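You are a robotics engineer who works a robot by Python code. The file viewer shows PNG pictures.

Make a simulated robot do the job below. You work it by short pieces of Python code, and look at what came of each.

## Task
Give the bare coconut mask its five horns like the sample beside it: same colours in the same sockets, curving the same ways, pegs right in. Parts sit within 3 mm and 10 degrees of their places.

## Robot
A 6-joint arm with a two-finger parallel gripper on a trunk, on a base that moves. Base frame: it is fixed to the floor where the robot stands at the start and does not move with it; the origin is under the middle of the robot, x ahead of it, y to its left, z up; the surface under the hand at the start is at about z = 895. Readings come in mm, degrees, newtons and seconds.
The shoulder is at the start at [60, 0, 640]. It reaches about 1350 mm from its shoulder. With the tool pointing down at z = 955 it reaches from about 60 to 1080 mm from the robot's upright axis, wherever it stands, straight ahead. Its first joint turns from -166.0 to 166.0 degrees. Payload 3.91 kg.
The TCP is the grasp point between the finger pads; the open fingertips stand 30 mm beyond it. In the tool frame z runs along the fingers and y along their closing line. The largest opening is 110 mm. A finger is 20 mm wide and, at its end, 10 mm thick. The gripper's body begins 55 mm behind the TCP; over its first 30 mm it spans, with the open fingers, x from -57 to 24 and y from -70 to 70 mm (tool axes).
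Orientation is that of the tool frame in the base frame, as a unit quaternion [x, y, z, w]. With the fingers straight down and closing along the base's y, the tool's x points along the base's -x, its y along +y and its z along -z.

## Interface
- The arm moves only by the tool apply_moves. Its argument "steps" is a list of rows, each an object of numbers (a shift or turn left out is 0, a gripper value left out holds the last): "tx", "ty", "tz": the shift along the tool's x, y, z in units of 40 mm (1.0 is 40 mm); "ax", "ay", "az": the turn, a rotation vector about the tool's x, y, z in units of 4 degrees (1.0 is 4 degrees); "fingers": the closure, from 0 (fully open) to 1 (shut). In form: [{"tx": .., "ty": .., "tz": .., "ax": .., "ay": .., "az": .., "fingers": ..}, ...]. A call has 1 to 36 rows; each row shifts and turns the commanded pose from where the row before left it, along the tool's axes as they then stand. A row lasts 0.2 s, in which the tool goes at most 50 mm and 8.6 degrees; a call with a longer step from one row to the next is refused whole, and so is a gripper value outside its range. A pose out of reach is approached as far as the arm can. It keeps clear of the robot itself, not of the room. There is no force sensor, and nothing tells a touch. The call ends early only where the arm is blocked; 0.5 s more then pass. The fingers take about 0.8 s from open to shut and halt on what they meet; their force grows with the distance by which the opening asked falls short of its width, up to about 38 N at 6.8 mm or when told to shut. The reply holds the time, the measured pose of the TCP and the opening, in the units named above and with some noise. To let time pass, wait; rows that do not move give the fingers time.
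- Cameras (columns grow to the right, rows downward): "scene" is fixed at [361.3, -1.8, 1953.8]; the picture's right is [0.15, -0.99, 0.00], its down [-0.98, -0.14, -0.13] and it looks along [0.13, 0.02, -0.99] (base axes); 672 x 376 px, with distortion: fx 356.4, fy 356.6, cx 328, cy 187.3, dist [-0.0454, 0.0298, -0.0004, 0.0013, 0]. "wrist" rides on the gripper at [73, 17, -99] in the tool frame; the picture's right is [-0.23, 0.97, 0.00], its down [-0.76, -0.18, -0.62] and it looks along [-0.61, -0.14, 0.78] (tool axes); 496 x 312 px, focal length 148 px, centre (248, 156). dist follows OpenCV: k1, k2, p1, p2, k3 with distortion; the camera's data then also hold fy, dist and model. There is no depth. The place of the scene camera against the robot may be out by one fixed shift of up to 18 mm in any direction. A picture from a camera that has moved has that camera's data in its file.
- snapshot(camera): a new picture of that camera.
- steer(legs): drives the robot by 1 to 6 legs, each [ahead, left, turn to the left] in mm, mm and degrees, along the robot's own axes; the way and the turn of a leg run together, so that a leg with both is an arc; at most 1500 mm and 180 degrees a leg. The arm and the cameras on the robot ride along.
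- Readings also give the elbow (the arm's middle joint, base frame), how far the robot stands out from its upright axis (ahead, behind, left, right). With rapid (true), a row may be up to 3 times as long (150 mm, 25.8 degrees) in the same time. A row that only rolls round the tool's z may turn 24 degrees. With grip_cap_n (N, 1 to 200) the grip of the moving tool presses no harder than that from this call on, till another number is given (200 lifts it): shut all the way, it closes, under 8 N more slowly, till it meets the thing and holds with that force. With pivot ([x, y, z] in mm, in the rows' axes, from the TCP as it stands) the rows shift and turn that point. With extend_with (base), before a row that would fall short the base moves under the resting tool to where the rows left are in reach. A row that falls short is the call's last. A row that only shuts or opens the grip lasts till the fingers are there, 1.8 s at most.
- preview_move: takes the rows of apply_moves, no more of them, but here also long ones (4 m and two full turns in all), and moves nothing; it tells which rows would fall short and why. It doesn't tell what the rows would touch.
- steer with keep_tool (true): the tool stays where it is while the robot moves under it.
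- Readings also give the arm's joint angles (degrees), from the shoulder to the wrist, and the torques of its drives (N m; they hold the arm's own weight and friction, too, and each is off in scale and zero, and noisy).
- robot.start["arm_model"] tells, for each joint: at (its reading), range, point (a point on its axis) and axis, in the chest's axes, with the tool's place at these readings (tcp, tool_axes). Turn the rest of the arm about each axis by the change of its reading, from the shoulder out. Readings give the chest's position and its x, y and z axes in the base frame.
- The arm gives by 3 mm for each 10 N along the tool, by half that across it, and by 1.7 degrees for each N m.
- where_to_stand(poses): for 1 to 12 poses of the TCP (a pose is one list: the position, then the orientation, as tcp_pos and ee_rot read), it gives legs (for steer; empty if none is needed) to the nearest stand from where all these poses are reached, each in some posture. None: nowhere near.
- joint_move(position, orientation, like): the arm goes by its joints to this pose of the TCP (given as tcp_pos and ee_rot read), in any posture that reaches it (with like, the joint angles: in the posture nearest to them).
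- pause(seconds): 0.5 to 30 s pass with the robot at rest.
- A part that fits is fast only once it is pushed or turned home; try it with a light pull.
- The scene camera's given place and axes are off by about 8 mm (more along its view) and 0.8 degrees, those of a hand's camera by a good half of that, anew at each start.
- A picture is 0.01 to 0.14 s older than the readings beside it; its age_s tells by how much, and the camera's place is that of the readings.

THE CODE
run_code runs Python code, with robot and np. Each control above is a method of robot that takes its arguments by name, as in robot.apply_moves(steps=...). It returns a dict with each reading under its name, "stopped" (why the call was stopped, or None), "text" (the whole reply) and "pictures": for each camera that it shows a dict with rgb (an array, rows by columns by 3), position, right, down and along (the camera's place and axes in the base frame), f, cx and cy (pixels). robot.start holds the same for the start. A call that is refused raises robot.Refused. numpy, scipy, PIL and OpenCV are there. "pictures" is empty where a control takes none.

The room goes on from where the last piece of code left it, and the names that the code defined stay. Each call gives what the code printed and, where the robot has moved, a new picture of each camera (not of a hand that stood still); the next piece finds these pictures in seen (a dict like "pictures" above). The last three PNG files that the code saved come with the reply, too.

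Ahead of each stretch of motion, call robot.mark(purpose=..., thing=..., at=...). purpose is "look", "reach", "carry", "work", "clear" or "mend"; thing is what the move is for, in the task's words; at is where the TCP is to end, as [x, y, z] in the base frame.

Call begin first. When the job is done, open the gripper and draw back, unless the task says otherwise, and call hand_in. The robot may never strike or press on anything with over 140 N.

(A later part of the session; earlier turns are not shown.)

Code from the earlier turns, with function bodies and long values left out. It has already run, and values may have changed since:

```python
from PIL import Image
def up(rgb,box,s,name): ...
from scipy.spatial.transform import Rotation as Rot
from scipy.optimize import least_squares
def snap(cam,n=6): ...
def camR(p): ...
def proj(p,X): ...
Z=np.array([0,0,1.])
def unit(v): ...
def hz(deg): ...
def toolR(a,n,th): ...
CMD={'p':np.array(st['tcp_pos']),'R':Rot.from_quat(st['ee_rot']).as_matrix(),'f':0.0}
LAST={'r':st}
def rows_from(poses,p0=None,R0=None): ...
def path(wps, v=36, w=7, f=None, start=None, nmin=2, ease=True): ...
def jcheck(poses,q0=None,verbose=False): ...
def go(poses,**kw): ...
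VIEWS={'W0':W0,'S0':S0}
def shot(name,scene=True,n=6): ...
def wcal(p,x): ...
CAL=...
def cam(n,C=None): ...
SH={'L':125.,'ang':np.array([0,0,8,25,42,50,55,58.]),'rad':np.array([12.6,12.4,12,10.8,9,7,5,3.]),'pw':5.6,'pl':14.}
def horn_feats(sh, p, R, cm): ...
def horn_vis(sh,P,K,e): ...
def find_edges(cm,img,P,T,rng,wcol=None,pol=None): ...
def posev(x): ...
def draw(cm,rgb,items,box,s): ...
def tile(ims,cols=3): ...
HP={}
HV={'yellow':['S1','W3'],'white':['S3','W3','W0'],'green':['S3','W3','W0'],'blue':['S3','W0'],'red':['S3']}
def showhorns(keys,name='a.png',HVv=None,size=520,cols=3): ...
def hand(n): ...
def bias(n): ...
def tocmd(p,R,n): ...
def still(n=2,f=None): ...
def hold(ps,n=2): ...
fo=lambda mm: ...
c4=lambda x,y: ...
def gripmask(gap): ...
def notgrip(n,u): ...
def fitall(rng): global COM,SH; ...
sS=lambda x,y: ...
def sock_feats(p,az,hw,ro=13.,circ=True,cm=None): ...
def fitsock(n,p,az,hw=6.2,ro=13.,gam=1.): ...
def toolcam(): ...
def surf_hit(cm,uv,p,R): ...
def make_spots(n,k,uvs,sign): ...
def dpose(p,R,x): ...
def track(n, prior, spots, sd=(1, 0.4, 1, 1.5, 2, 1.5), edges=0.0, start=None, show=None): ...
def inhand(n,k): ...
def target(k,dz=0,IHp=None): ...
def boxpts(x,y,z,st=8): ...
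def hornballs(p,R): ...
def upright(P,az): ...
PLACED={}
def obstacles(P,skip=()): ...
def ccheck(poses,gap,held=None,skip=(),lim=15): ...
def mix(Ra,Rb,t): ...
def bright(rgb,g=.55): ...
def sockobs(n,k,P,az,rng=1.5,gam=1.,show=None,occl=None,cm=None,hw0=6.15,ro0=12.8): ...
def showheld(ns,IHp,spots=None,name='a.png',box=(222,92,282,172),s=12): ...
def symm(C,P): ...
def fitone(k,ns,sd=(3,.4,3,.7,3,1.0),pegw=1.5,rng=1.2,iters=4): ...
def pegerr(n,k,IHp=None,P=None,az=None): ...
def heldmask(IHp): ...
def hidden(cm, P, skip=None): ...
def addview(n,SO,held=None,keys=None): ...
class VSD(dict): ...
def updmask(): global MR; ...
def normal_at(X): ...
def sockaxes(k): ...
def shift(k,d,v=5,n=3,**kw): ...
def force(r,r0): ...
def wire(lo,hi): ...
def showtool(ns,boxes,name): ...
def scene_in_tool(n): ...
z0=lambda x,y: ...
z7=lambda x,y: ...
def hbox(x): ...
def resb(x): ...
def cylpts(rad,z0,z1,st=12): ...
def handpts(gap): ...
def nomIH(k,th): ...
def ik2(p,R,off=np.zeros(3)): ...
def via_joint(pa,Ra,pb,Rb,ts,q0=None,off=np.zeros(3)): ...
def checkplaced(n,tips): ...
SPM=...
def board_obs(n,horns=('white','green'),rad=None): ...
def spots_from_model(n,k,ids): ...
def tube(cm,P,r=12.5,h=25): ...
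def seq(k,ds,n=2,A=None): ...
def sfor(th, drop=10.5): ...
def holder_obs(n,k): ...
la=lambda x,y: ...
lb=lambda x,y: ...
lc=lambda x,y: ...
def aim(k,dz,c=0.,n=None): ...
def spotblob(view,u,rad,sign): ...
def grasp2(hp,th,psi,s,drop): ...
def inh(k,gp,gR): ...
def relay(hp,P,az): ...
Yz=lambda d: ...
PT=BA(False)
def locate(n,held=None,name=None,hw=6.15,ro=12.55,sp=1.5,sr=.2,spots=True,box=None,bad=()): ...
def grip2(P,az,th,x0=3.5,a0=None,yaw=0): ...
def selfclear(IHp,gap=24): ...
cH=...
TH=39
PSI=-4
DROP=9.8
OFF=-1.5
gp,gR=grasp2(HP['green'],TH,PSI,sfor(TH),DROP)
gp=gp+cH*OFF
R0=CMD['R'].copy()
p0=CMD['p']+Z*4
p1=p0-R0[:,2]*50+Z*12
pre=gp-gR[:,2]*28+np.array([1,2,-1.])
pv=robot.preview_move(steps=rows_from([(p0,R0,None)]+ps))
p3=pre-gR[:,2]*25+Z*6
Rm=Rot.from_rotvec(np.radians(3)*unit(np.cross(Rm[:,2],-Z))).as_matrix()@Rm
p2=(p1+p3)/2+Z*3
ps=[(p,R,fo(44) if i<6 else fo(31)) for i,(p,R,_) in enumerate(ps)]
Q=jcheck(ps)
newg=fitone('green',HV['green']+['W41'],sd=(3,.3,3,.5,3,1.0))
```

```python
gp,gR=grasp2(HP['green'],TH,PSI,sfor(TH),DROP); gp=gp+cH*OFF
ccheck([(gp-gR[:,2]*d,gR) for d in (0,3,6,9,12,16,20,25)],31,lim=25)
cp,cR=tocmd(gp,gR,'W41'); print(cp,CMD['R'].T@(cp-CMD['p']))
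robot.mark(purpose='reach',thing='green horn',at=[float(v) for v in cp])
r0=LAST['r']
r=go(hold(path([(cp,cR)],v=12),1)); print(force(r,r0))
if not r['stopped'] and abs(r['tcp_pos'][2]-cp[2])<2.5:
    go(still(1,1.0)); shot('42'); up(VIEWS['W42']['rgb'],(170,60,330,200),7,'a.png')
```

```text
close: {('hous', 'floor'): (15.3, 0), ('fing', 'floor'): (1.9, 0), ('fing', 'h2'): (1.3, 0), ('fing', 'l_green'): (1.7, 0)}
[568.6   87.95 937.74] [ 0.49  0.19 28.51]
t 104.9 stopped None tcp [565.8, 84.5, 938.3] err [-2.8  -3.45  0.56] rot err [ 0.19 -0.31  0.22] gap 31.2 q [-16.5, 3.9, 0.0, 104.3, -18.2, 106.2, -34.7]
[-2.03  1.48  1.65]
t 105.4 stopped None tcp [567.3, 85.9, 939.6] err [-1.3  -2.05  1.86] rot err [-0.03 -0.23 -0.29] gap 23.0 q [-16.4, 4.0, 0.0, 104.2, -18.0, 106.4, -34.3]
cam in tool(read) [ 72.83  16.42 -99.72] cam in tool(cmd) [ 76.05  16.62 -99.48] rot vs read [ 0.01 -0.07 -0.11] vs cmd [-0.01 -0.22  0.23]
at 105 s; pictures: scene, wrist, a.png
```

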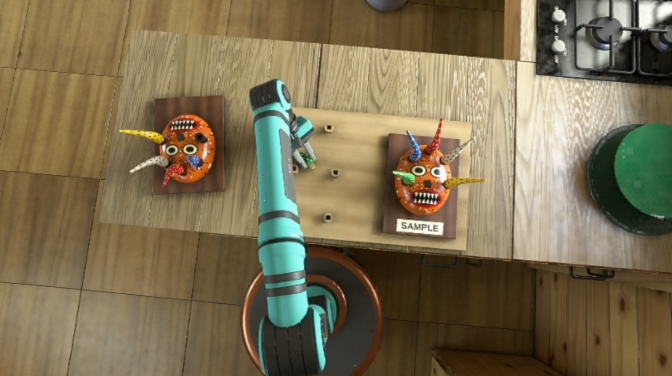

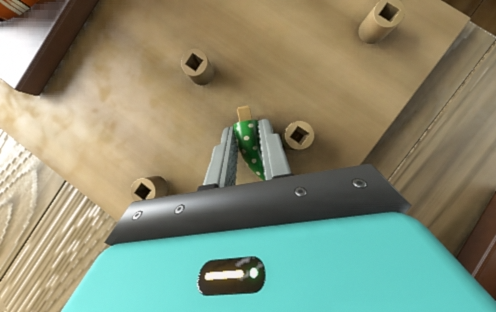

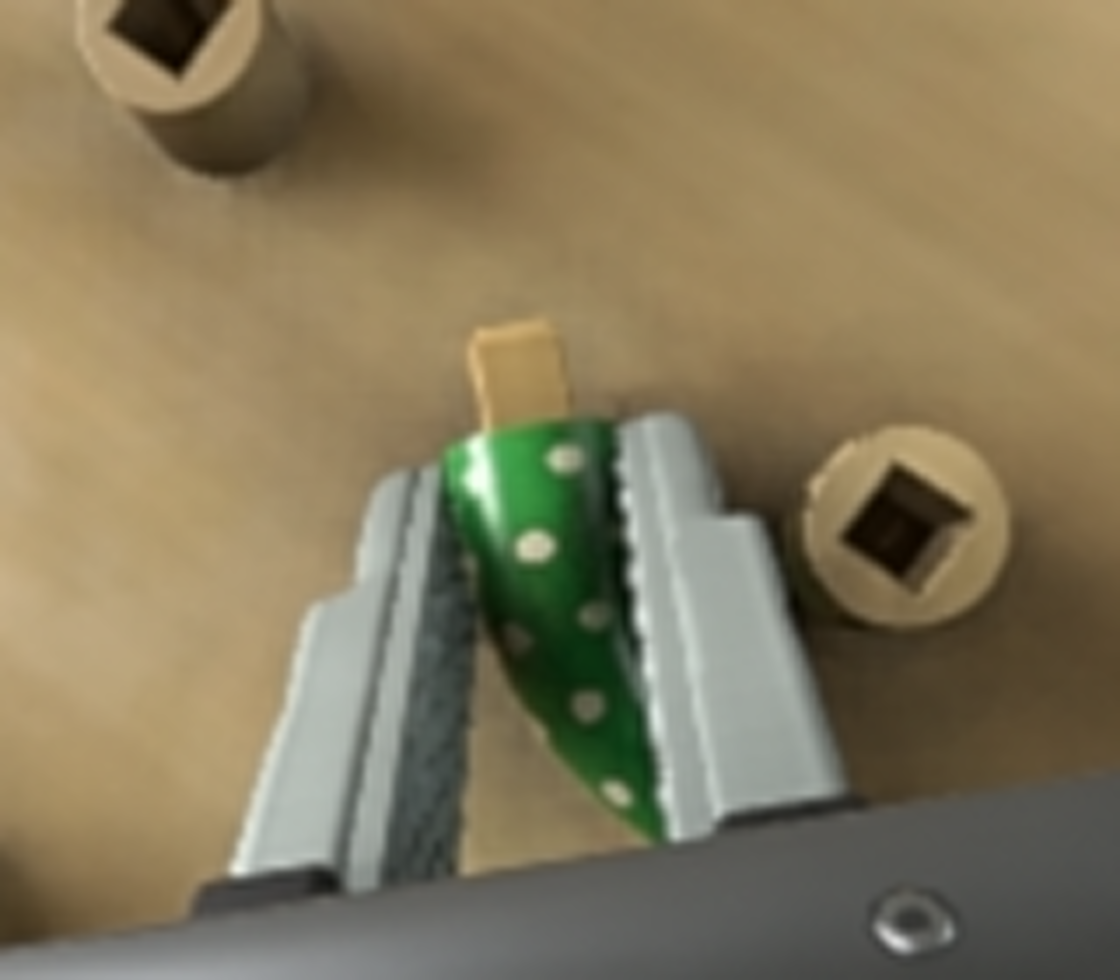

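```python
print(SPM.round(1))
board_obs('W42',horns=())
print('bias',bias('W42')[0])
HPG0=HP['green'].copy()
ih0=inhand('W42','green'); print(ih0)
cm=cam('W41'); p,R=posev(HPG0); print(proj(cm,SPM@R.T+p).round(1))
Image.fromarray(draw(cm,cm['rgb'],[(proj(cm,SPM@R.T+p),(255,0,255))],(225,88,290,170),11)).save('a.png')
```

```text
[[ 3.2 12.   5.3]
 [-3.4 11.9 15.6]
 [ 3.3 11.5 25.6]
 [-0.  10.2 36.8]
 [-7.7  8.7 26.5]
 [-8.5  9.   5.3]
 [ 8.8  8.4 15.6]
 [ 9.2  9.  45.4]
 [ 9.3  7.2 34. ]]
W42 v [-0.33 -1.18  0.53  0.04 -0.02  0.07] sd [0.28 0.24 0.21 0.09 0.09 0.06] {'h2': [-0.03, 0.01], 'h3': [0.03, -0.03]}
bias [-1.16 -2.92  1.77]
(array([ 8.98,  1.49, 32.82]), array([[-0.1 ,  0.59, -0.8 ],
       [ 0.99,  0.16, -0.  ],
       [ 0.13, -0.79, -0.59]]))
[[251.1 110.3]
 [246.7 121.3]
 [254.8 129.6]
 [253.5 141. ]
 [244.6 132.9]
 [240.  113.1]
 [257.9 119.9]
 [263.5 147.4]
 [261.4 137. ]]
at 105 s; pictures: a.png
```

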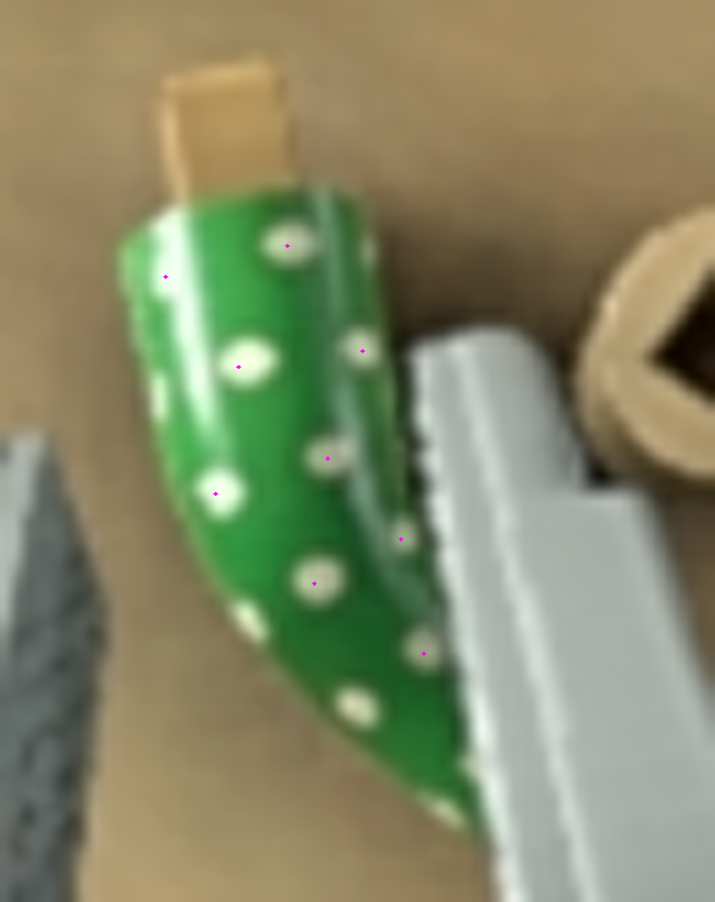

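```python
cm=cam('W41'); U=proj(cm,SPM@R.T+p)
SPOT=make_spots('W41','green',[U[0],U[1],U[2],U[3],np.array([257.4,152.3])],1); print(SPOT[0].round(2))
pr=(ih0[0]*[1,0,1],ih0[1])
p_,R_,x_=track('W42',pr,SPOT,sd=(.8,.5,1,1.5,2,4),edges=.5); IH=(p_,R_); print(IH)
showheld(['W42'],IH,SPOT[0])
hp_,hR_=hand('W42'); print('horn now',hp_+hR_@IH[0],(hR_@IH[1]).round(3)); print('was',posev(HPG0))
```

```text
[[ 3.46 11.88  5.13]
 [-3.45 11.83 15.24]
 [ 4.62 11.03 25.13]
 [ 0.35 10.25 36.6 ]
 [ 2.09  6.95 49.37]]
W42 change [ 0.21 -0.05  0.03  1.54  0.97  2.14] sd [0.26 0.46 0.21 0.95 0.23 1.37] spot res [-0.01 -0.02 -1.08  0.15  1.36 -0.91 -0.02 -0.61  0.28 -0.67]
(array([ 8.91,  0.19, 32.86]), array([[-0.06,  0.57, -0.82],
       [ 0.99,  0.13,  0.01],
       [ 0.11, -0.81, -0.57]]))
horn now [548.34  65.11 919.56] [[-0.77  0.    0.63]
 [ 0.63  0.09  0.77]
 [-0.06  1.   -0.07]]
was (array([547.34,  65.93, 919.73]), array([[-0.76, -0.04,  0.65],
       [ 0.64,  0.09,  0.76],
       [-0.09,  0.99, -0.04]]))
at 105 s; pictures: a.png
```

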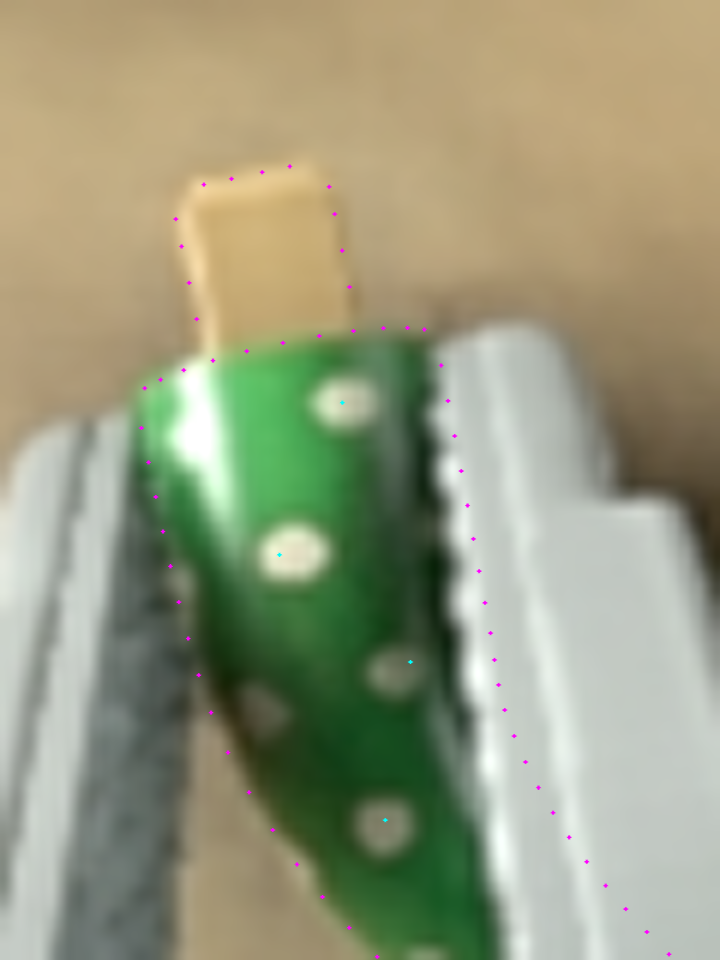

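```python
cm=cam('W41'); p,R=posev(HPG0)
Um=np.array([[289,244],[247,362],[327,457],[319,579],[357,707]])/11+[225,88]
SPOT=(np.array([surf_hit(cm,u,p,R) for u in Um]),1); print(SPOT[0].round(2))
p_,R_,x_=track('W42',pr,SPOT,sd=(.8,.5,1,1.5,2,4),edges=.5); IH=(p_,R_); print(IH)
showheld(['W42'],IH,SPOT[0])
print('horn now',hp_+hR_@IH[0],(hR_@IH[1]).round(3))
def holdtarget(hk,az,dz=0,c=0,n=0):
    p,R=upright(PT[hk],az); Rt=R@IH[1].T; return p+R@np.array([c,n,dz])-Rt@IH[0],Rt
tp,tR=holdtarget('h3',3.5,14.2+16); tp=tp+np.array([1,2,-1.])
pA=CMD['p']+Z*32; RA=CMD['R']
Rm=via_joint(pA,RA,tp,tR,[.35,.7])
ps=path([(pA,RA),(pA*.65+tp*.35+Z*16,Rm[0]),(pA*.3+tp*.7+Z*14,Rm[1]),(tp,tR)])
print(len(ps),tp); Q=jcheck(ps); ccheck(ps[1:],23,held=IH,skip=('l_green',),lim=40)
```

```text
[[ 3.47 11.89  5.19]
 [-2.51 12.05 15.36]
 [ 3.3  11.46 25.44]
 [ 0.49 10.26 36.56]
 [ 2.07  6.95 49.34]]
W42 change [ 0.19 -0.03 -0.03  1.73  0.81  1.96] sd [0.25 0.44 0.2  0.88 0.22 1.21] spot res [ 0.02  0.04 -0.06  0.04 -0.03 -0.28  0.01 -0.7   0.1  -0.72]
(array([ 8.97,  0.18, 32.88]), array([[-0.07,  0.56, -0.82],
       [ 0.99,  0.13,  0.01],
       [ 0.11, -0.82, -0.57]]))
horn now [548.31  65.06 919.58] [[-0.77  0.    0.64]
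 [ 0.63  0.09  0.77]
 [-0.06  1.   -0.07]]
qa [-17.   4.   0. 102. -18. 110. -36.] qb [-22. -11.   0. 119. -54.  88. 112.]
24 [531.69  15.56 982.44]
jmin [-22. -11.   0. 101. -54.  88. -35.] jmax [-17.   4.   0. 119. -18. 110. 112.] maxstep [0. 1. 0. 2. 2. 1. 7.] ok True
close: {('fing', 'h2'): (24.3, 0), ('horn', 'floor'): (31.8, 4), ('horn', 'h2'): (31.8, 0), ('horn', 'h3'): (13.4, 22), ('fing', 'h3'): (29.6, 22), ('cam', 'h2'): (31.0, 22)}
at 105 s; pictures: a.png
```

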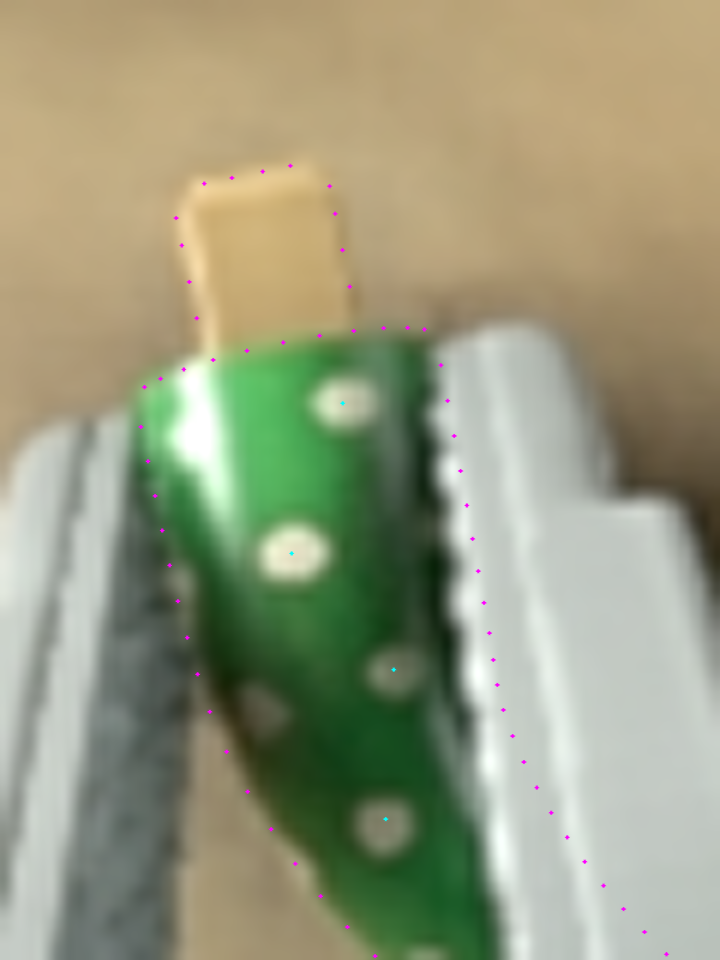

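```python
pv=robot.preview_move(steps=rows_from(ps)); print(pv['text'][:200])
robot.mark(purpose='carry',thing='green horn',at=[float(v) for v in tp])
go(hold(ps,3)); shot('43'); up(VIEWS['W43']['rgb'],(150,30,350,190),6,'a.png')
```

```text
every row is in reach
t 110.9 stopped None tcp [530.6, 14.3, 981.8] err [-1.09 -1.26 -0.64] rot err [-0.28  0.03  0.14] gap 23.0 q [-22.5, -10.6, 0.0, 119.2, -54.2, 88.1, 112.1]
cam in tool(read) [ 71.85  16.8  -98.12] cam in tool(cmd) [ 72.27  15.18 -96.6 ] rot vs read [ 0.03  0.02 -0.09] vs cmd [-0.03 -0.24 -0.24]
at 111 s; pictures: scene, wrist, a.png
```

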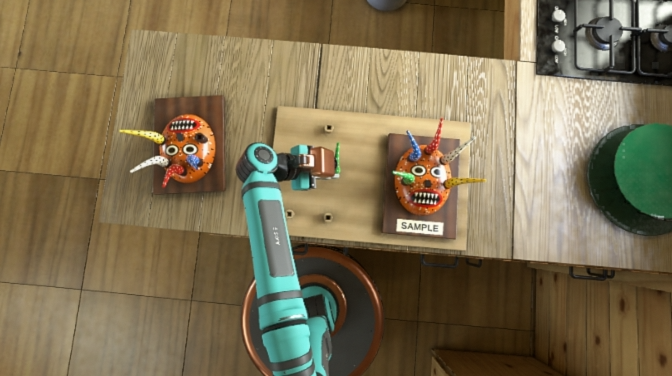

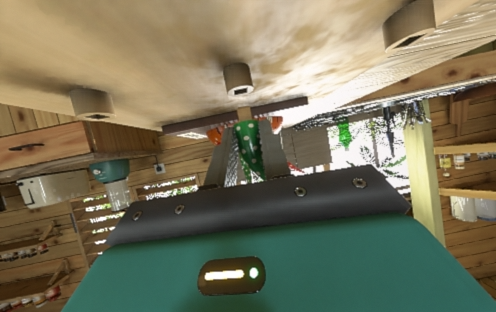

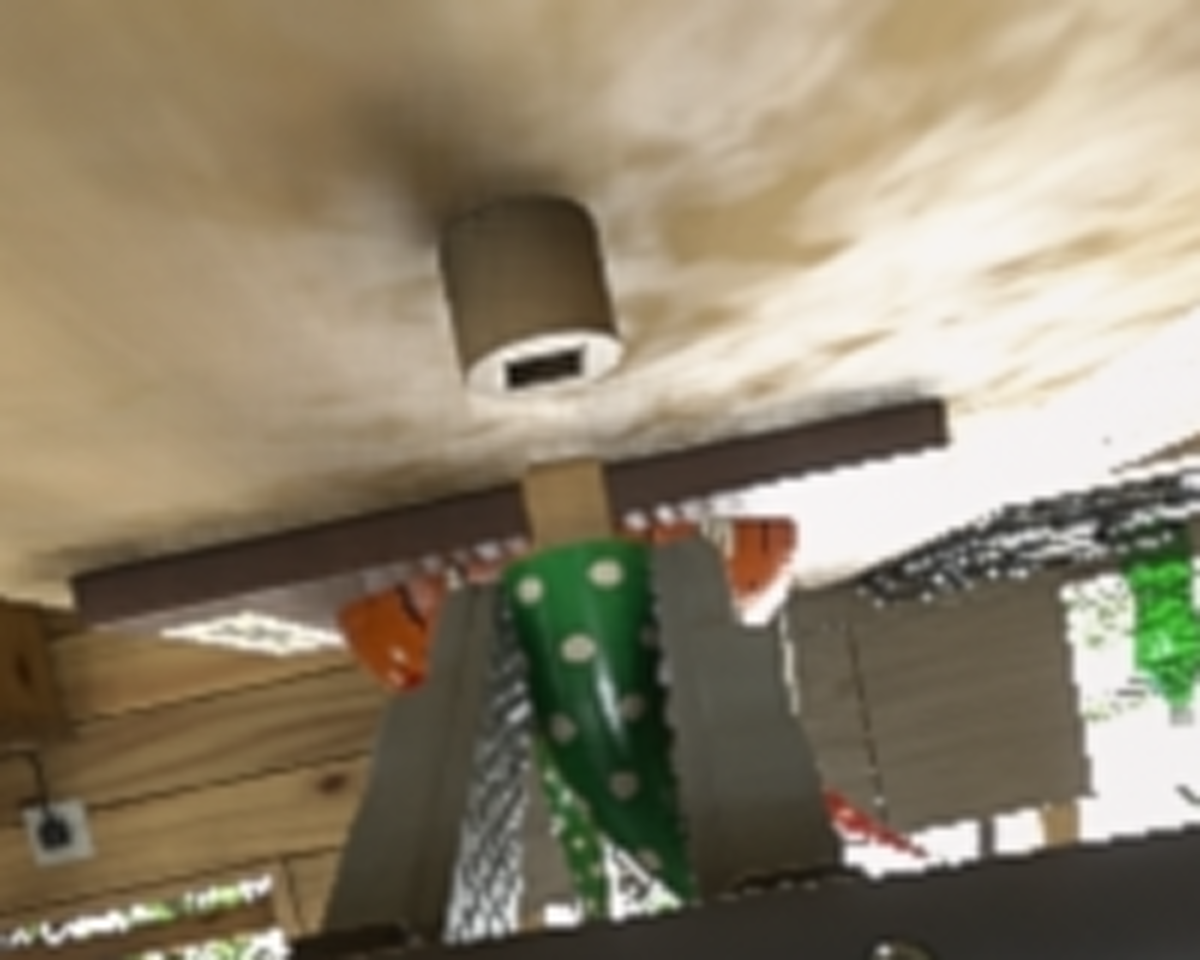

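```python
def locate_h(n,held=None,name=None,ks=('h1','h3','h5'),hw=6.1,ro=12.85,sp=1.5,sr=.2,notop=()):
    V=VIEWS[n]; img=(255*(V['rgb']/255.)**.8).astype(np.float32); x=CAL['v'].get(n,np.zeros(6)).copy(); free=heldmask(held) if held is not None else (lambda u:np.ones(len(u),bool))
    c_=lambda z:wcal(V,CAL['w']+z); Ps=[];Ts=[];Ks=[]; cm=c_(x)
    for k in ks:
        e=cm['position']-PT[k]; e[2]=0; D=np.linalg.norm(e); e/=D; d=np.cross(Z,e); zs=np.arange(2,14,1.5)
        if k not in notop:
            P,T,K=sock_feats(PT[k],3.5,hw,ro); ok=(K!='co')|((P-PT[k])@e>0); Ps.append(P[ok]);Ts.append(T[ok]);Ks+=[k+a for a in K[ok]]
        P=np.array([PT[k]+e*ro*ro/D+s*d*ro*np.sqrt(1-(ro/D)**2)-Z*z for s in(-1,1) for z in zs]); Ps.append(P);Ts.append(np.tile(Z,(len(P),1)));Ks+=[k+'t']*len(P)
    P=np.concatenate(Ps);T=np.concatenate(Ts);Ks=np.array(Ks)
    for it,rng in enumerate((2.5,2,1.5,1.2,1.2)):
        cm=c_(x); u=proj(cm,P); ins=(u[:,0]>4)&(u[:,0]<492)&(u[:,1]>4)&(u[:,1]<308); q,nn,s=find_edges(cm,img,P,T,rng); v=(s>4)&notgrip(n,u)&free(u)&ins
        dep=((P-cm['position'])@camR(cm))[:,2]; sg=np.hypot(.3,.15*148/dep)
        def res(z):
            e=(((proj(c_(z),P)-q)*nn).sum(1)/sg)[v]*.6; return np.r_[np.sign(e)*np.sqrt(np.log1p(e*e)),z[:3]/sp,z[3:]/sr]
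        r=least_squares(res,x); x=r.x
    CAL['v'][n]=x; cm=c_(x); e=((proj(cm,P)-q)*nn).sum(1)
    print(n,'v',x,'sd',np.sqrt(np.diag(np.linalg.inv(r.jac.T@r.jac))),{str(k):(int((v&(Ks==k)).sum()),round(float(np.median(np.abs(e[v&(Ks==k)]))),2)) for k in sorted(set(Ks[v]))})
    if name:
        it=[(proj(cm,P[v]),(255,0,255))]
        if held is not None:
            tc=toolcam(); Ph,Th,K,Pl,e=horn_feats(SH,*held,tc); it.append((proj(tc,Ph[horn_vis(SH,Pl,K,e)&(K!='sil')]),(0,255,255)))
        ims=[]
        for k in ks:
            u=proj(cm,PT[k])[0]; x0=int(np.clip(u[0]-36,0,424)); y0=int(np.clip(u[1]-32,0,230)); ims.append(draw(cm,bright(V['rgb'],.9),it,(x0,y0,x0+72,y0+80),8))
        Image.fromarray(tile(ims,3)).save(name)
p_,R_,x_=track('W43',IH,SPOT,sd=(.5,.4,.5,1.5,1,1.5)); 
locate_h('W43',IH,'a.png'); pegerr('W43','green',P=PT['h3'],az=3.5); print(bias('W43')[0])
showheld(['W42','W43'],IH,SPOT[0],'b.png')
```

```text
W43 change [ 0.25  0.05  0.05 -0.2  -1.04 -0.72] sd [0.28 0.39 0.28 1.23 0.29 1.27] spot res [-0.01  0.03 -0.22 -0.02  3.04  0.52  0.04 -0.5   3.15 -1.95]
W43 v [-1.14  0.95  0.07  0.01  0.08  0.14] sd [0.26 0.33 0.2  0.15 0.06 0.04] {'h1ci': (25, 0.27), 'h1sq0': (5, 0.42), 'h1sq1': (5, 0.1), 'h1sq2': (5, 0.03), 'h1sq3': (5, 0.1), 'h1t': (16, 0.13), 'h3ci': (24, 0.21), 'h3sq0': (5, 0.23), 'h3sq1': (5, 0.36), 'h3sq2': (5, 0.25), 'h3sq3': (5, 0.04), 'h3t': (16, 0.18), 'h5ci': (27, 0.36), 'h5sq0': (5, 0.14), 'h5sq1': (5, 0.15), 'h5sq2': (5, 0.26), 'h5sq3': (5, 0.15), 'h5t': (11, 0.17)}
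peg tip vs hole (c,n,up) [-1.04 -0.85 15.63] shoulder [-1.04 -0.79 29.83] tilt about c,n,a [-0.27  0.01  0.25]
[-2.08 -2.74  0.53]
at 111 s; pictures: a.png, b.png
```

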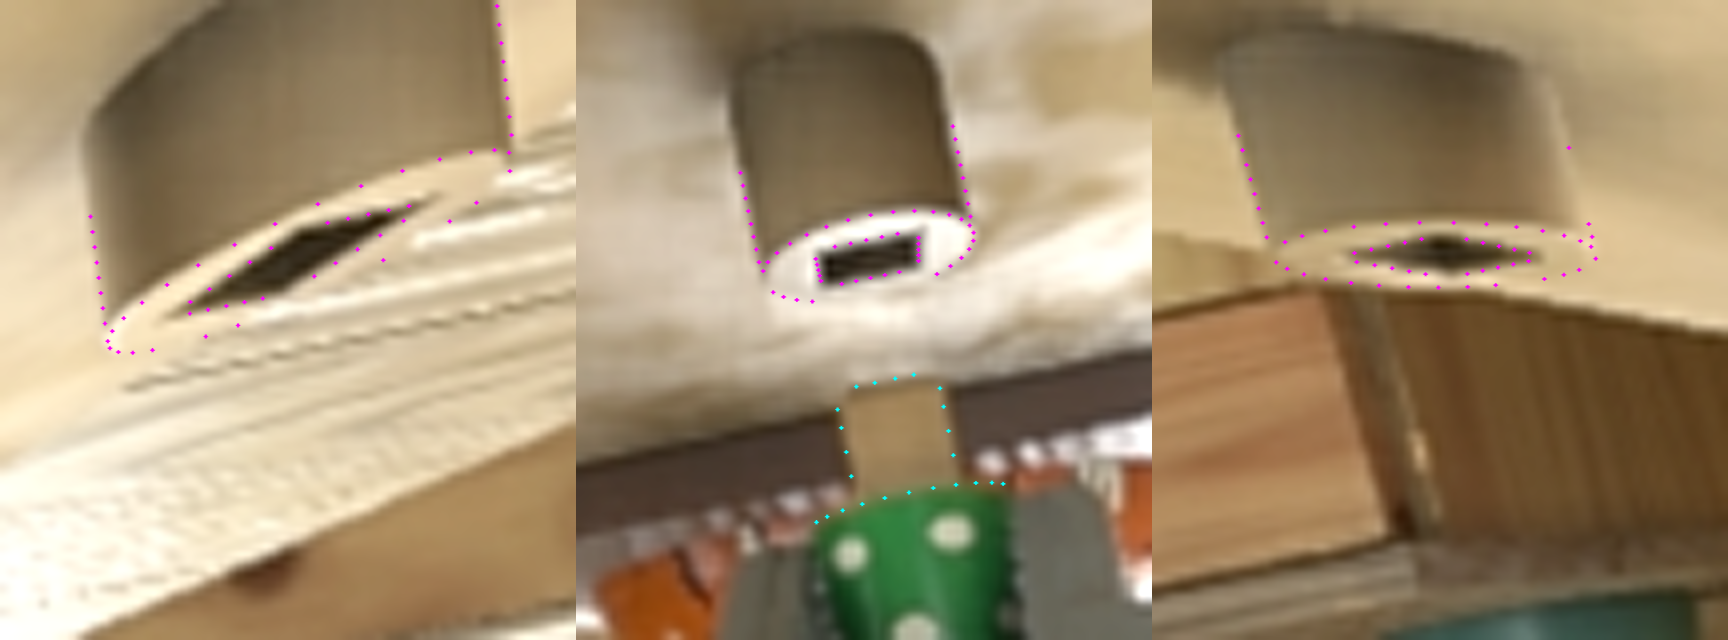

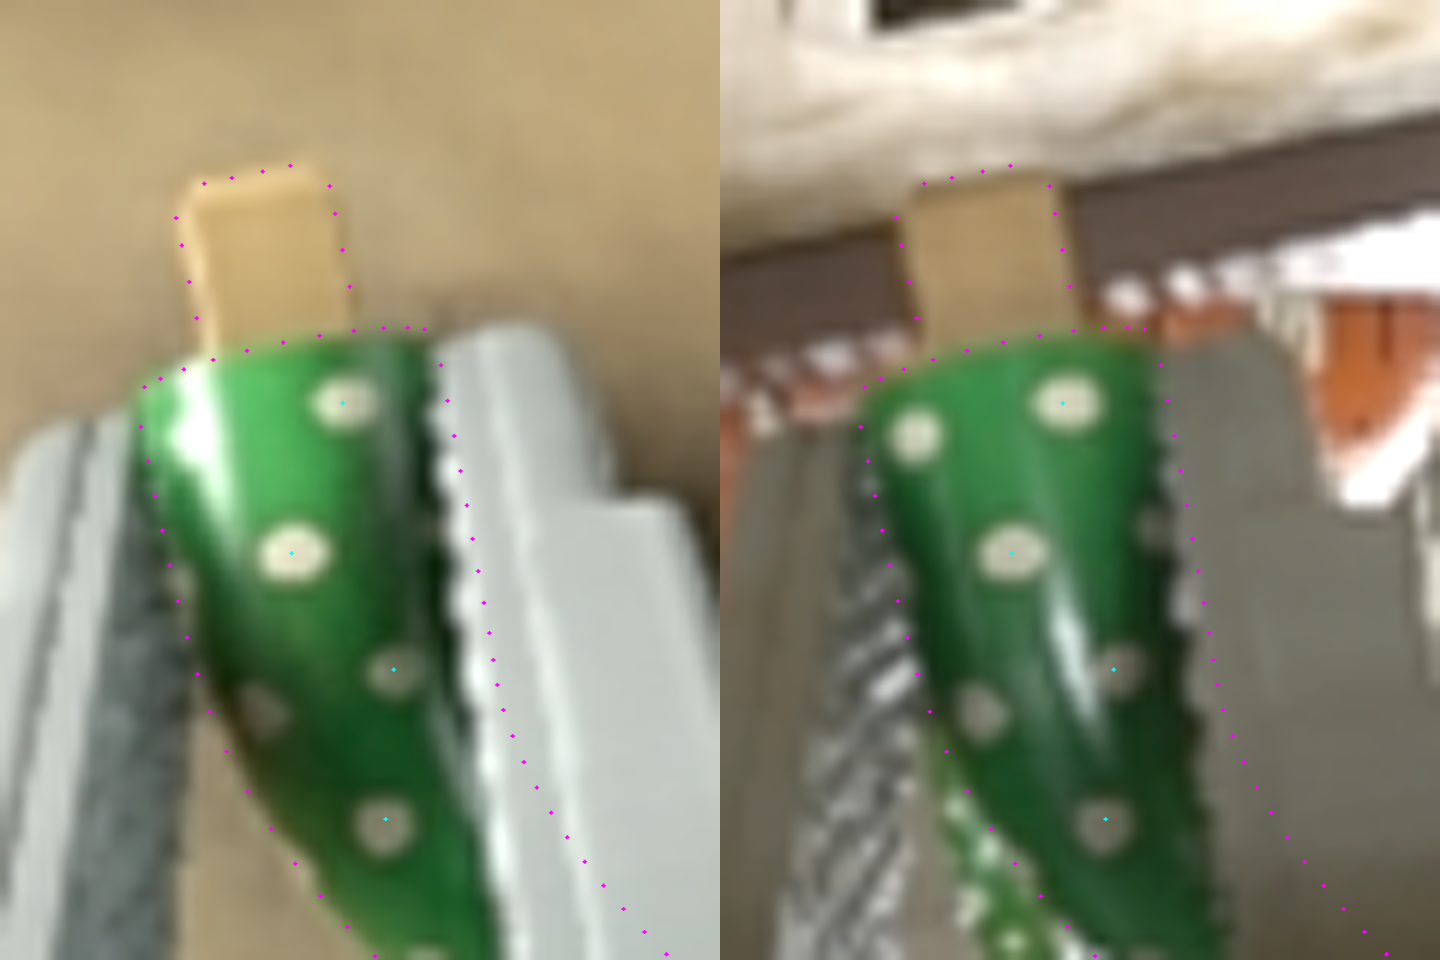

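```python
hp_,hR_=hand('W43'); HPsave=HP['green'].copy()
pw,Rw=hp_+hR_@IH[0],hR_@IH[1]
cs=cam('S43'); P,T,K,Pl,e=horn_feats(SH,pw,Rw,cs); v=horn_vis(SH,Pl,K,e)
Image.fromarray(draw(cs,cs['rgb'],[(proj(cs,P[v]),(255,0,255))],(318,135,356,185),18)).save('a.png')
HP['green']=np.r_[pw,Rot.from_matrix(Rw).as_rotvec()]
x=fitone('green',['S43'],sd=(.5,.5,.3,4,1,2))
HP['green']=HPsave
```

```text
green change [-0.22  0.76 -0.03 -0.59 -1.09  0.72] sd [0.43 0.32 0.3  0.56 0.55 0.89] 12.774622022783875 64
at 111 s; pictures: a.png
```

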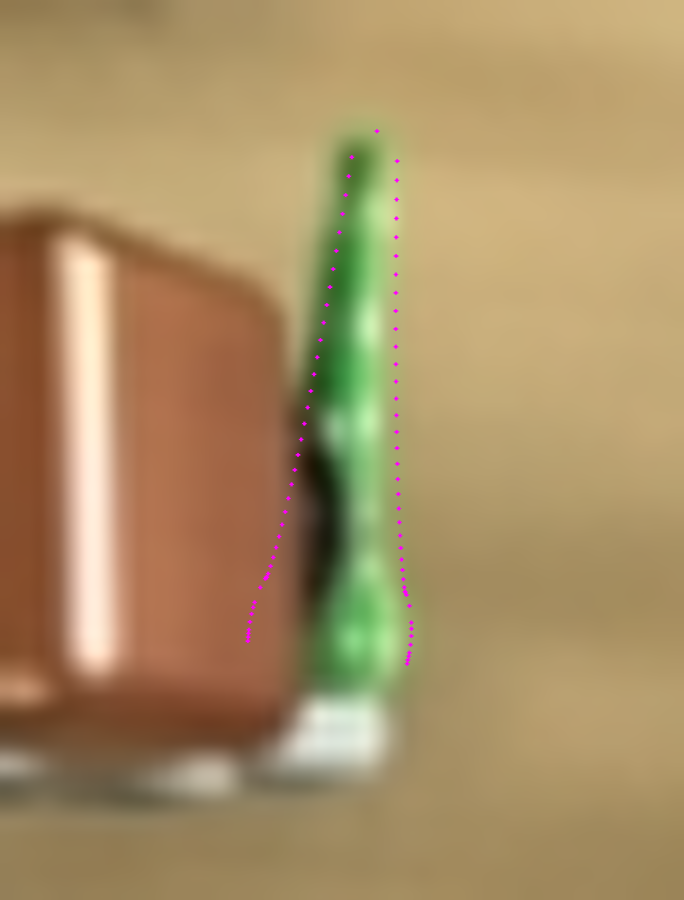

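```python
AH=upright(PT['h3'],3.5)[1]
robot.mark(purpose='carry',thing='green horn',at=[float(v) for v in CMD['p']+AH@np.array([.9,0,-29])])
r0=LAST['r']
r=seq('green',[(.7,.1,-4),(.9,.1,-10),(.9,.1,-13.8)],n=3,A=AH); print(force(r,r0)); shot('44',scene=False)
CAL['v']['W44']=CAL['v']['W43'].copy()
locate_h('W44',IH,'a.png'); pegerr('W44','green',P=PT['h3'],az=3.5); print(bias('W44')[0]); up(VIEWS['W44']['rgb'],(215,75,275,135),16,'b.png')
```

```text
t 112.2 stopped None tcp [531.0, 14.1, 969.5] err [-1.58 -1.62  0.86] rot err [-0.2  -0.03  0.18] gap 23.0 q [-22.3, -10.2, 0.0, 120.3, -54.3, 87.2, 113.2]
[ 0.72 -0.22 -0.63]
cam in tool(read) [ 72.07  18.19 -98.49] cam in tool(cmd) [ 70.99  15.96 -97.73] rot vs read [ 0.14  0.11 -0.18] vs cmd [-0.   -0.09 -0.29]
W44 v [-1.89  0.85  1.4   0.02  0.02  0.11] sd [0.27 0.35 0.18 0.16 0.07 0.04] {'h1ci': (28, 0.22), 'h1sq0': (5, 0.43), 'h1sq1': (5, 0.22), 'h1sq2': (5, 0.25), 'h1sq3': (5, 0.2), 'h1t': (16, 0.14), 'h3ci': (21, 0.33), 'h3sq0': (2, 0.56), 'h3sq1': (5, 0.29), 'h3sq2': (3, 0.09), 'h3t': (16, 0.18), 'h5ci': (29, 0.3), 'h5sq0': (5, 0.18), 'h5sq1': (5, 0.21), 'h5sq2': (5, 0.36), 'h5sq3': (5, 0.23), 'h5t': (9, 0.2)}
peg tip vs hole (c,n,up) [-0.33 -1.68  2.92] shoulder [-0.3  -1.65 17.12] tilt about c,n,a [-0.1   0.11  0.2 ]
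[-2.11 -3.79  1.68]
at 112 s; pictures: scene, wrist, a.png, b.png
```

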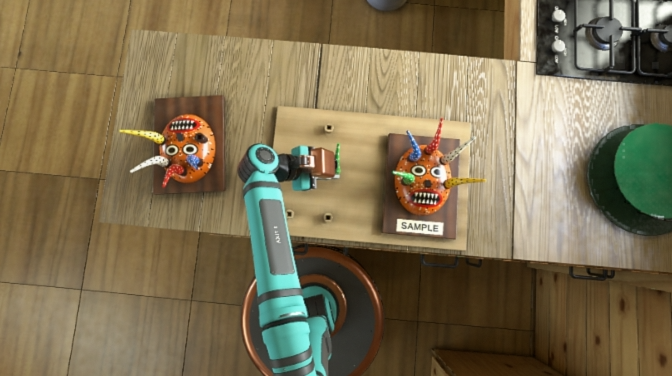

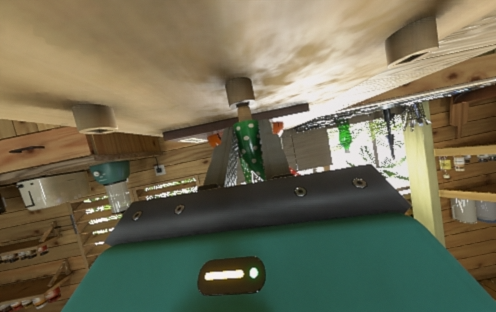

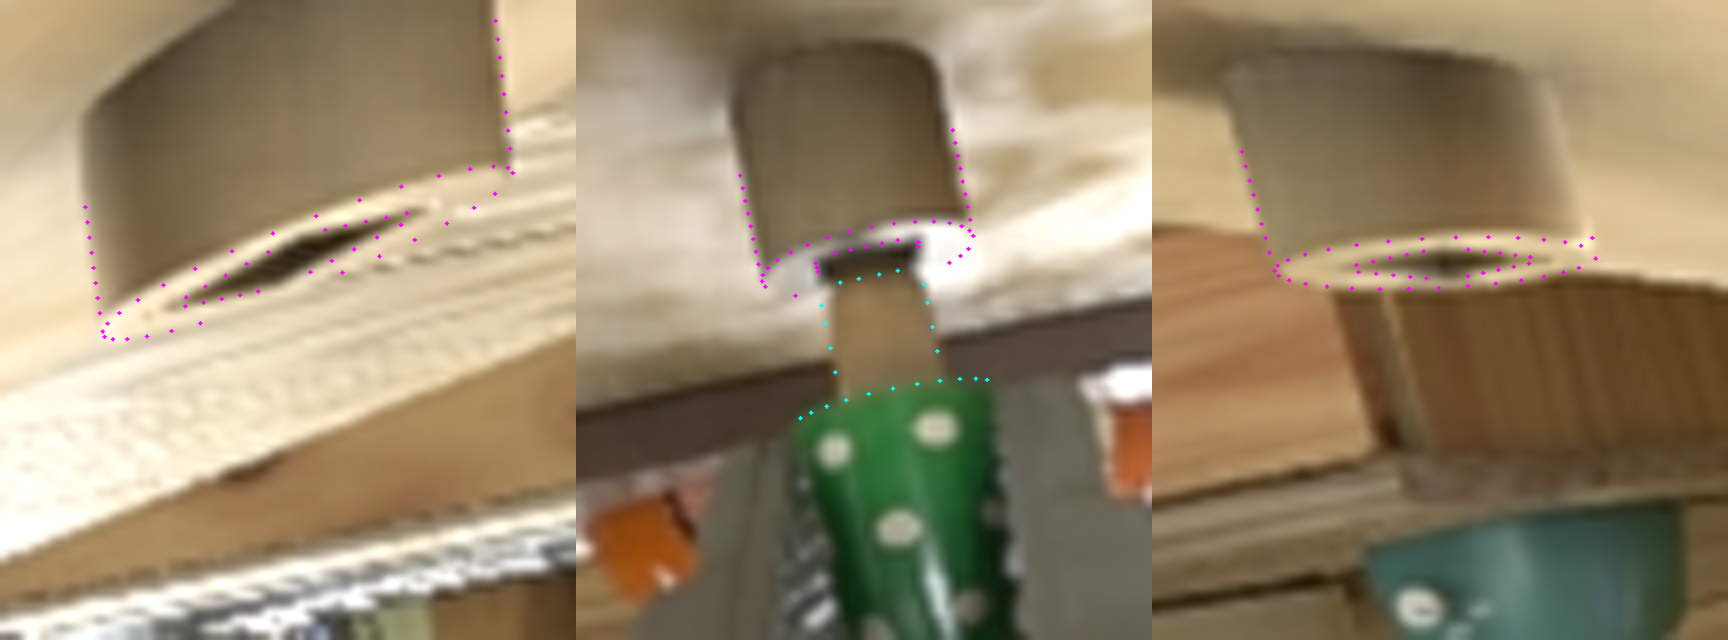

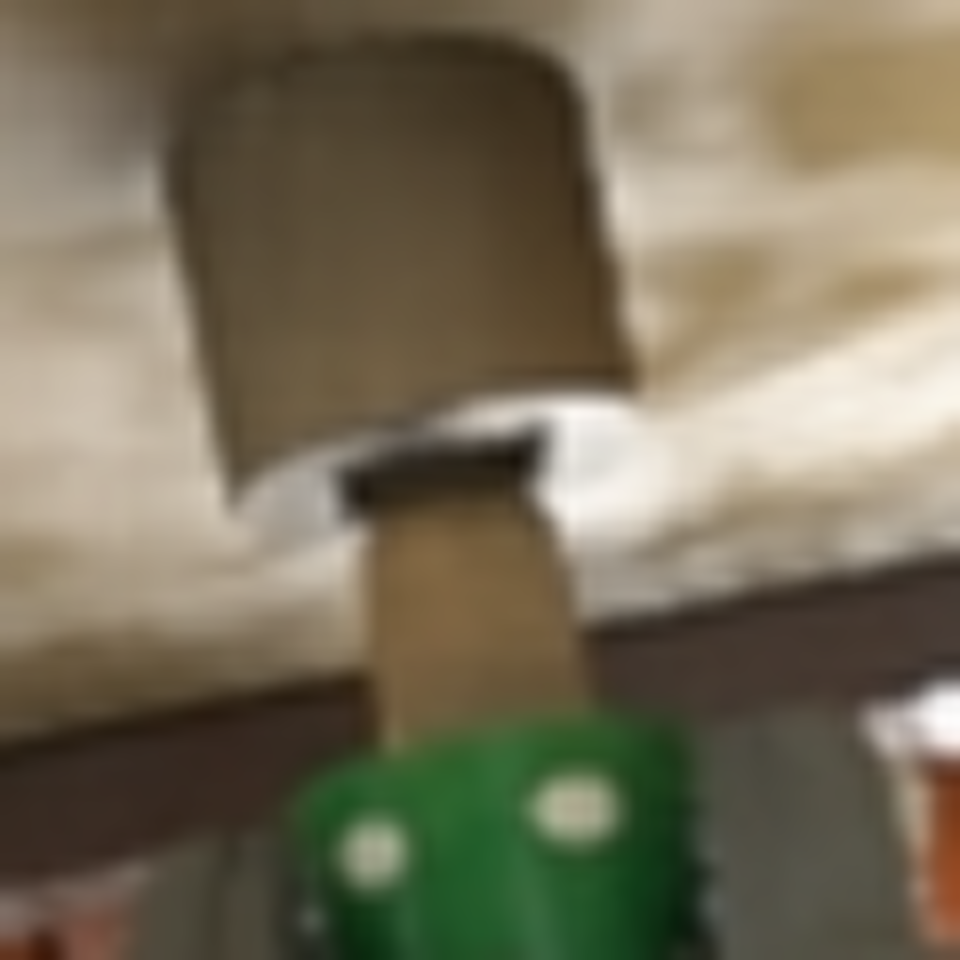

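```python
r0=LAST['r']
r=seq('green',[(0,1.3,-1),(0,1.3,-4),(0,1.3,-7.5)],n=2,A=AH); print(force(r,r0)); shot('45',scene=False)
CAL['v']['W45']=CAL['v']['W44'].copy()
locate_h('W45',IH,None); pegerr('W45','green',P=PT['h3'],az=3.5); print(bias('W45')[0]); up(VIEWS['W45']['rgb'],(215,75,275,135),16,'b.png')
```

```text
t 113.4 stopped None tcp [531.3, 13.8, 962.1] err [-1.2  -3.22  0.96] rot err [-0.2  -0.03  0.18] gap 23.0 q [-22.5, -9.9, 0.0, 120.9, -54.3, 86.8, 114.0]
[0.15 0.75 1.34]
cam in tool(read) [ 73.26  16.56 -99.55] cam in tool(cmd) [ 71.17  14.39 -97.48] rot vs read [ 0.11  0.01 -0.08] vs cmd [-0.03 -0.18 -0.18]
W45 v [-0.54  0.5   0.93 -0.01  0.13  0.07] sd [0.29 0.36 0.16 0.17 0.07 0.04] {'h1ci': (24, 0.21), 'h1sq0': (5, 0.35), 'h1sq1': (5, 0.18), 'h1sq2': (5, 0.26), 'h1sq3': (5, 0.21), 'h1t': (16, 0.09), 'h3ci': (13, 0.46), 'h3t': (16, 0.16), 'h5ci': (29, 0.23), 'h5sq0': (5, 0.21), 'h5sq1': (4, 0.13), 'h5sq2': (2, 0.44), 'h5sq3': (4, 0.19), 'h5t': (10, 0.22)}
peg tip vs hole (c,n,up) [-0.29 -0.32 -4.64] shoulder [-0.28 -0.26  9.56] tilt about c,n,a [-0.24  0.05  0.26]
[-2.16 -3.64  1.58]
at 113 s; pictures: scene, wrist, b.png
```

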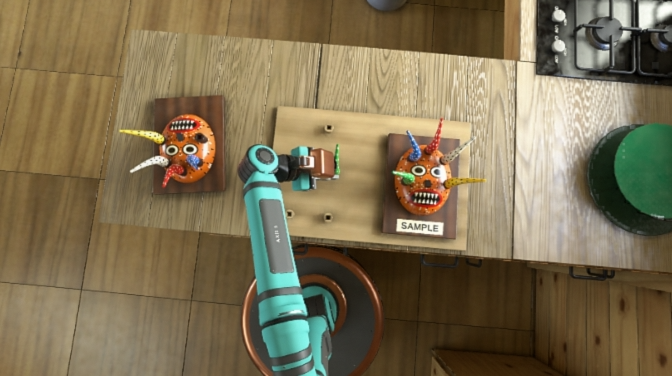

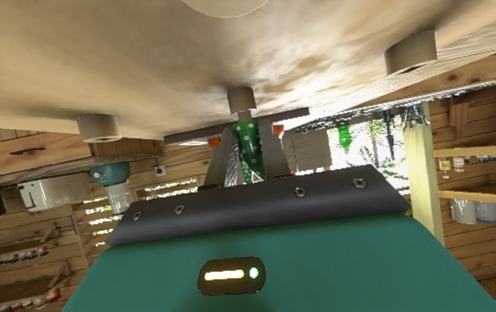

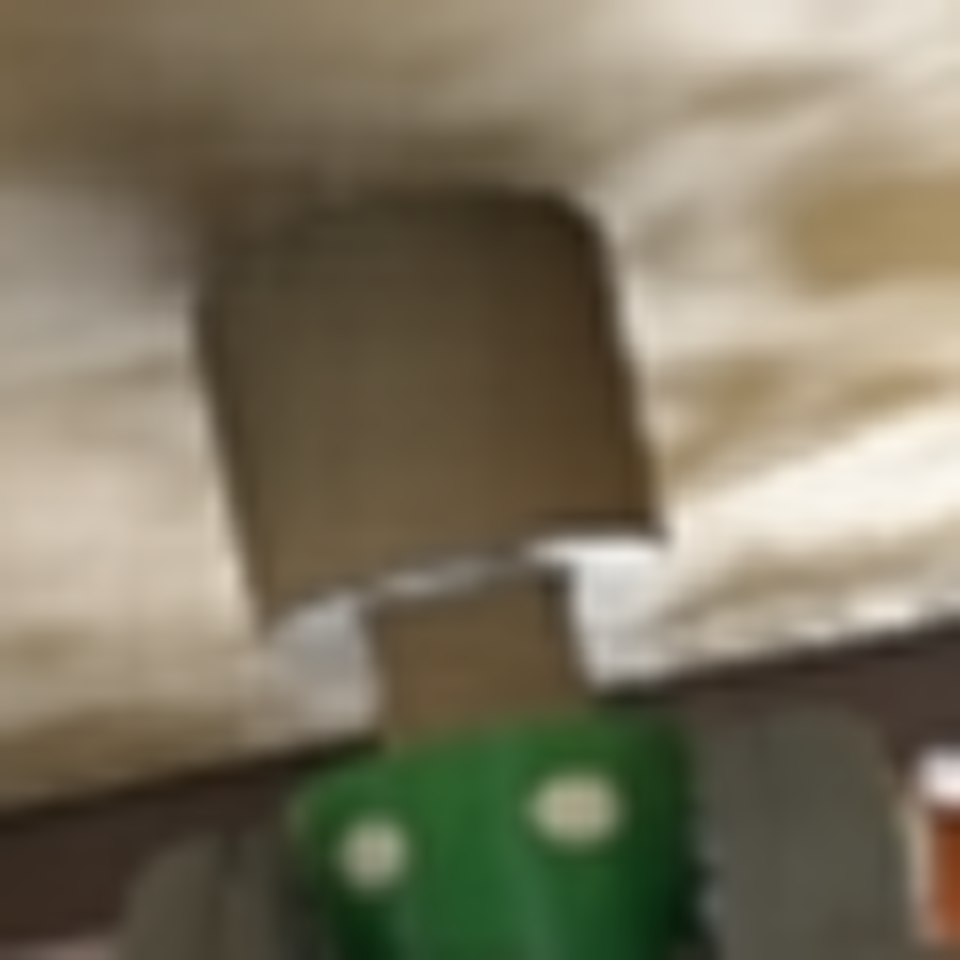

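```python
hp_,hR_=hand('W45')
for dz in (0,5,9.6): ccheck([(hp_-Z*dz,hR_)],23,skip=('l_green','h3'),lim=40)
cm=cam('W45'); print('camera',cm['position'],'h2',PT['h2'], 'h2 in tool at seat',hR_.T@(PT['h2']-(hp_-Z*9.6)))
up(snap('scene',4)['rgb'],(230,130,360,210),9,'a.png')
```

```text
close: {('cam', 'floor'): (29.2, 0), ('cam', 'h2'): (14.1, 0), ('fing', 'floor'): (31.9, 0)}
close: {('cam', 'floor'): (24.2, 0), ('cam', 'h2'): (11.8, 0), ('fing', 'floor'): (26.9, 0)}
close: {('cam', 'floor'): (19.6, 0), ('cam', 'h2'): (8.7, 0), ('fing', 'floor'): (22.3, 0)}
camera [522.44 137.75 959.34] h2 [527.96 111.88 927.21] h2 in tool at seat [ 76.27  16.71 -65.45]
at 113 s; pictures: a.png
```

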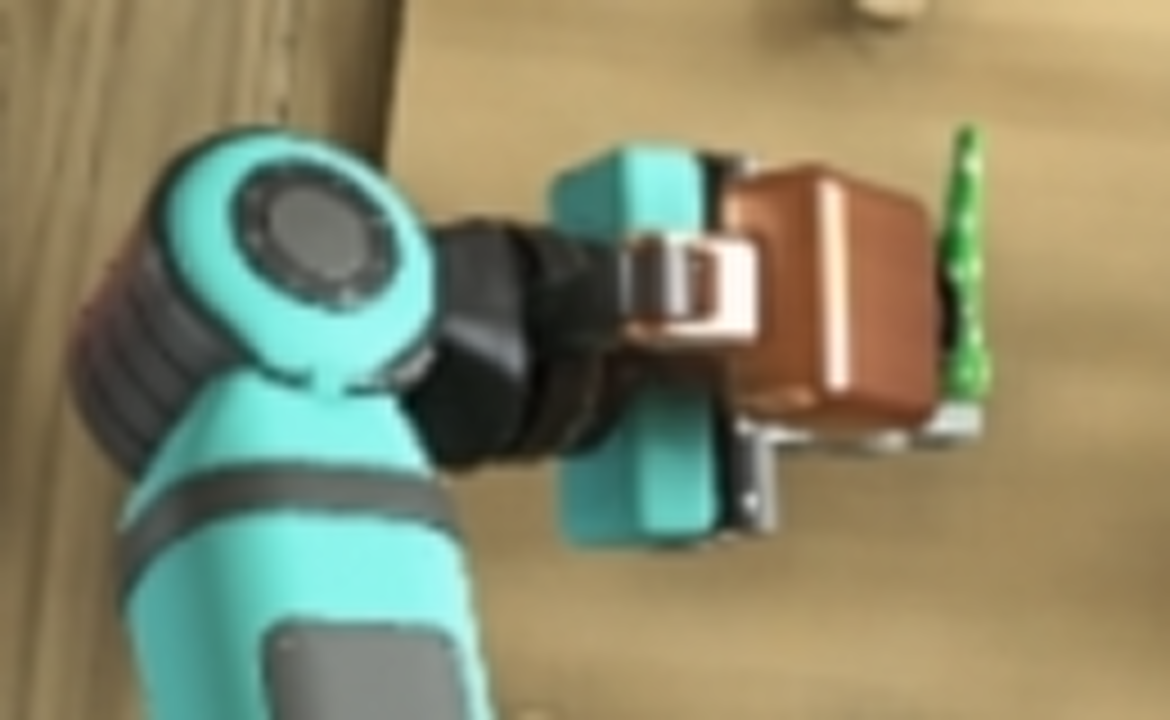

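```python
TH2=58; YAW=-18
PLACED['green']=upright(PT['h3'],3.5)
g2p,g2R=grip2(PT['h3'],3.5,TH2,x0=3.0,yaw=YAW); g2p=g2p+Z*.5
b45=bias('W45')[0]
pS=hp_-Z*9.6; RS=hR_
az0=np.degrees(np.arctan2(RS[1,0],RS[0,0])); th0=np.degrees(np.arcsin(-RS[2,2])); print(az0,th0)
tip0=pS+RS[:,2]*30; tip1=g2p+g2R[:,2]*30; print(tip0-PT['h3'],tip1-PT['h3'])
W=[]
for t,u in ((.33,.42),(.66,.76)):
    Rr=toolR(Z,hz(az0+(183.5+YAW-az0)*t),th0+(TH2-th0)*u); W.append((tip0+(tip1-tip0)*t+Z*1.5-Rr[:,2]*30,Rr))
psw=path(W+[(g2p,g2R)],start=(pS,RS)); print(len(psw)); jcheck(psw); ccheck(psw,44,lim=45)
r0=LAST['r']
r=seq('green',[(0,-.2,-4),(0,-.3,-8),(0,-.3,-10.6)],n=2,A=AH); print(force(r,r0)); shot('46',scene=False)
CAL['v']['W46']=CAL['v']['W45'].copy()
locate_h('W46',IH,None); pegerr('W46','green',P=PT['h3'],az=3.5); print(bias('W46')[0]); up(VIEWS['W46']['rgb'],(215,75,275,135),16,'b.png')
```

```text
100.61307008453149 34.34935149070798
[ 0.01 -2.96  8.99] [ 2.9  -0.75  8.3 ]
11
jmin [-22. -23.   0. 122. -54.  48.  24.] jmax [ -3. -11.   0. 125. -13.  84. 112.] maxstep [ 3.  2.  0.  1.  7.  5. 12.] ok True
close: {('body', 'p_green'): (38.2, 10), ('hous', 'p_green'): (26.9, 10), ('cam', 'floor'): (23.7, 0), ('cam', 'h2'): (12.1, 0), ('fing', 'floor'): (22.8, 0), ('fing', 'h3'): (8.7, 0), ('fing', 'p_green'): (9.0, 1)}
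t 114.4 stopped None tcp [531.4, 15.4, 952.8] err [-1.12 -1.32  2.26] rot err [-0.12 -0.43  0.11] gap 23.0 q [-22.5, -9.7, 0.0, 121.7, -54.4, 86.0, 115.2]
[ 0.09 -1.92  6.77]
cam in tool(read) [ 72.17  16.66 -98.28] cam in tool(cmd) [ 69.95  15.13 -98.52] rot vs read [ 0.06  0.12 -0.09] vs cmd [-0.25 -0.08  0.18]
W46 v [-1.06  0.75  1.23 -0.05  0.09  0.05] sd [0.33 0.38 0.15 0.17 0.08 0.04] {'h1ci': (27, 0.43), 'h1sq0': (5, 0.3), 'h1sq1': (5, 0.15), 'h1sq2': (4, 0.38), 'h1sq3': (5, 0.46), 'h1t': (16, 0.14), 'h3t': (16, 0.26), 'h5ci': (29, 0.24), 'h5sq0': (5, 0.05), 'h5sq3': (1, 0.32), 'h5t': (10, 0.35)}
peg tip vs hole (c,n,up) [ -0.07  -0.56 -13.81] shoulder [-0.16 -0.54  0.39] tilt about c,n,a [-0.1  -0.34  0.19]
[-2.19 -3.68  3.03]
at 114 s; pictures: scene, wrist, b.png
```

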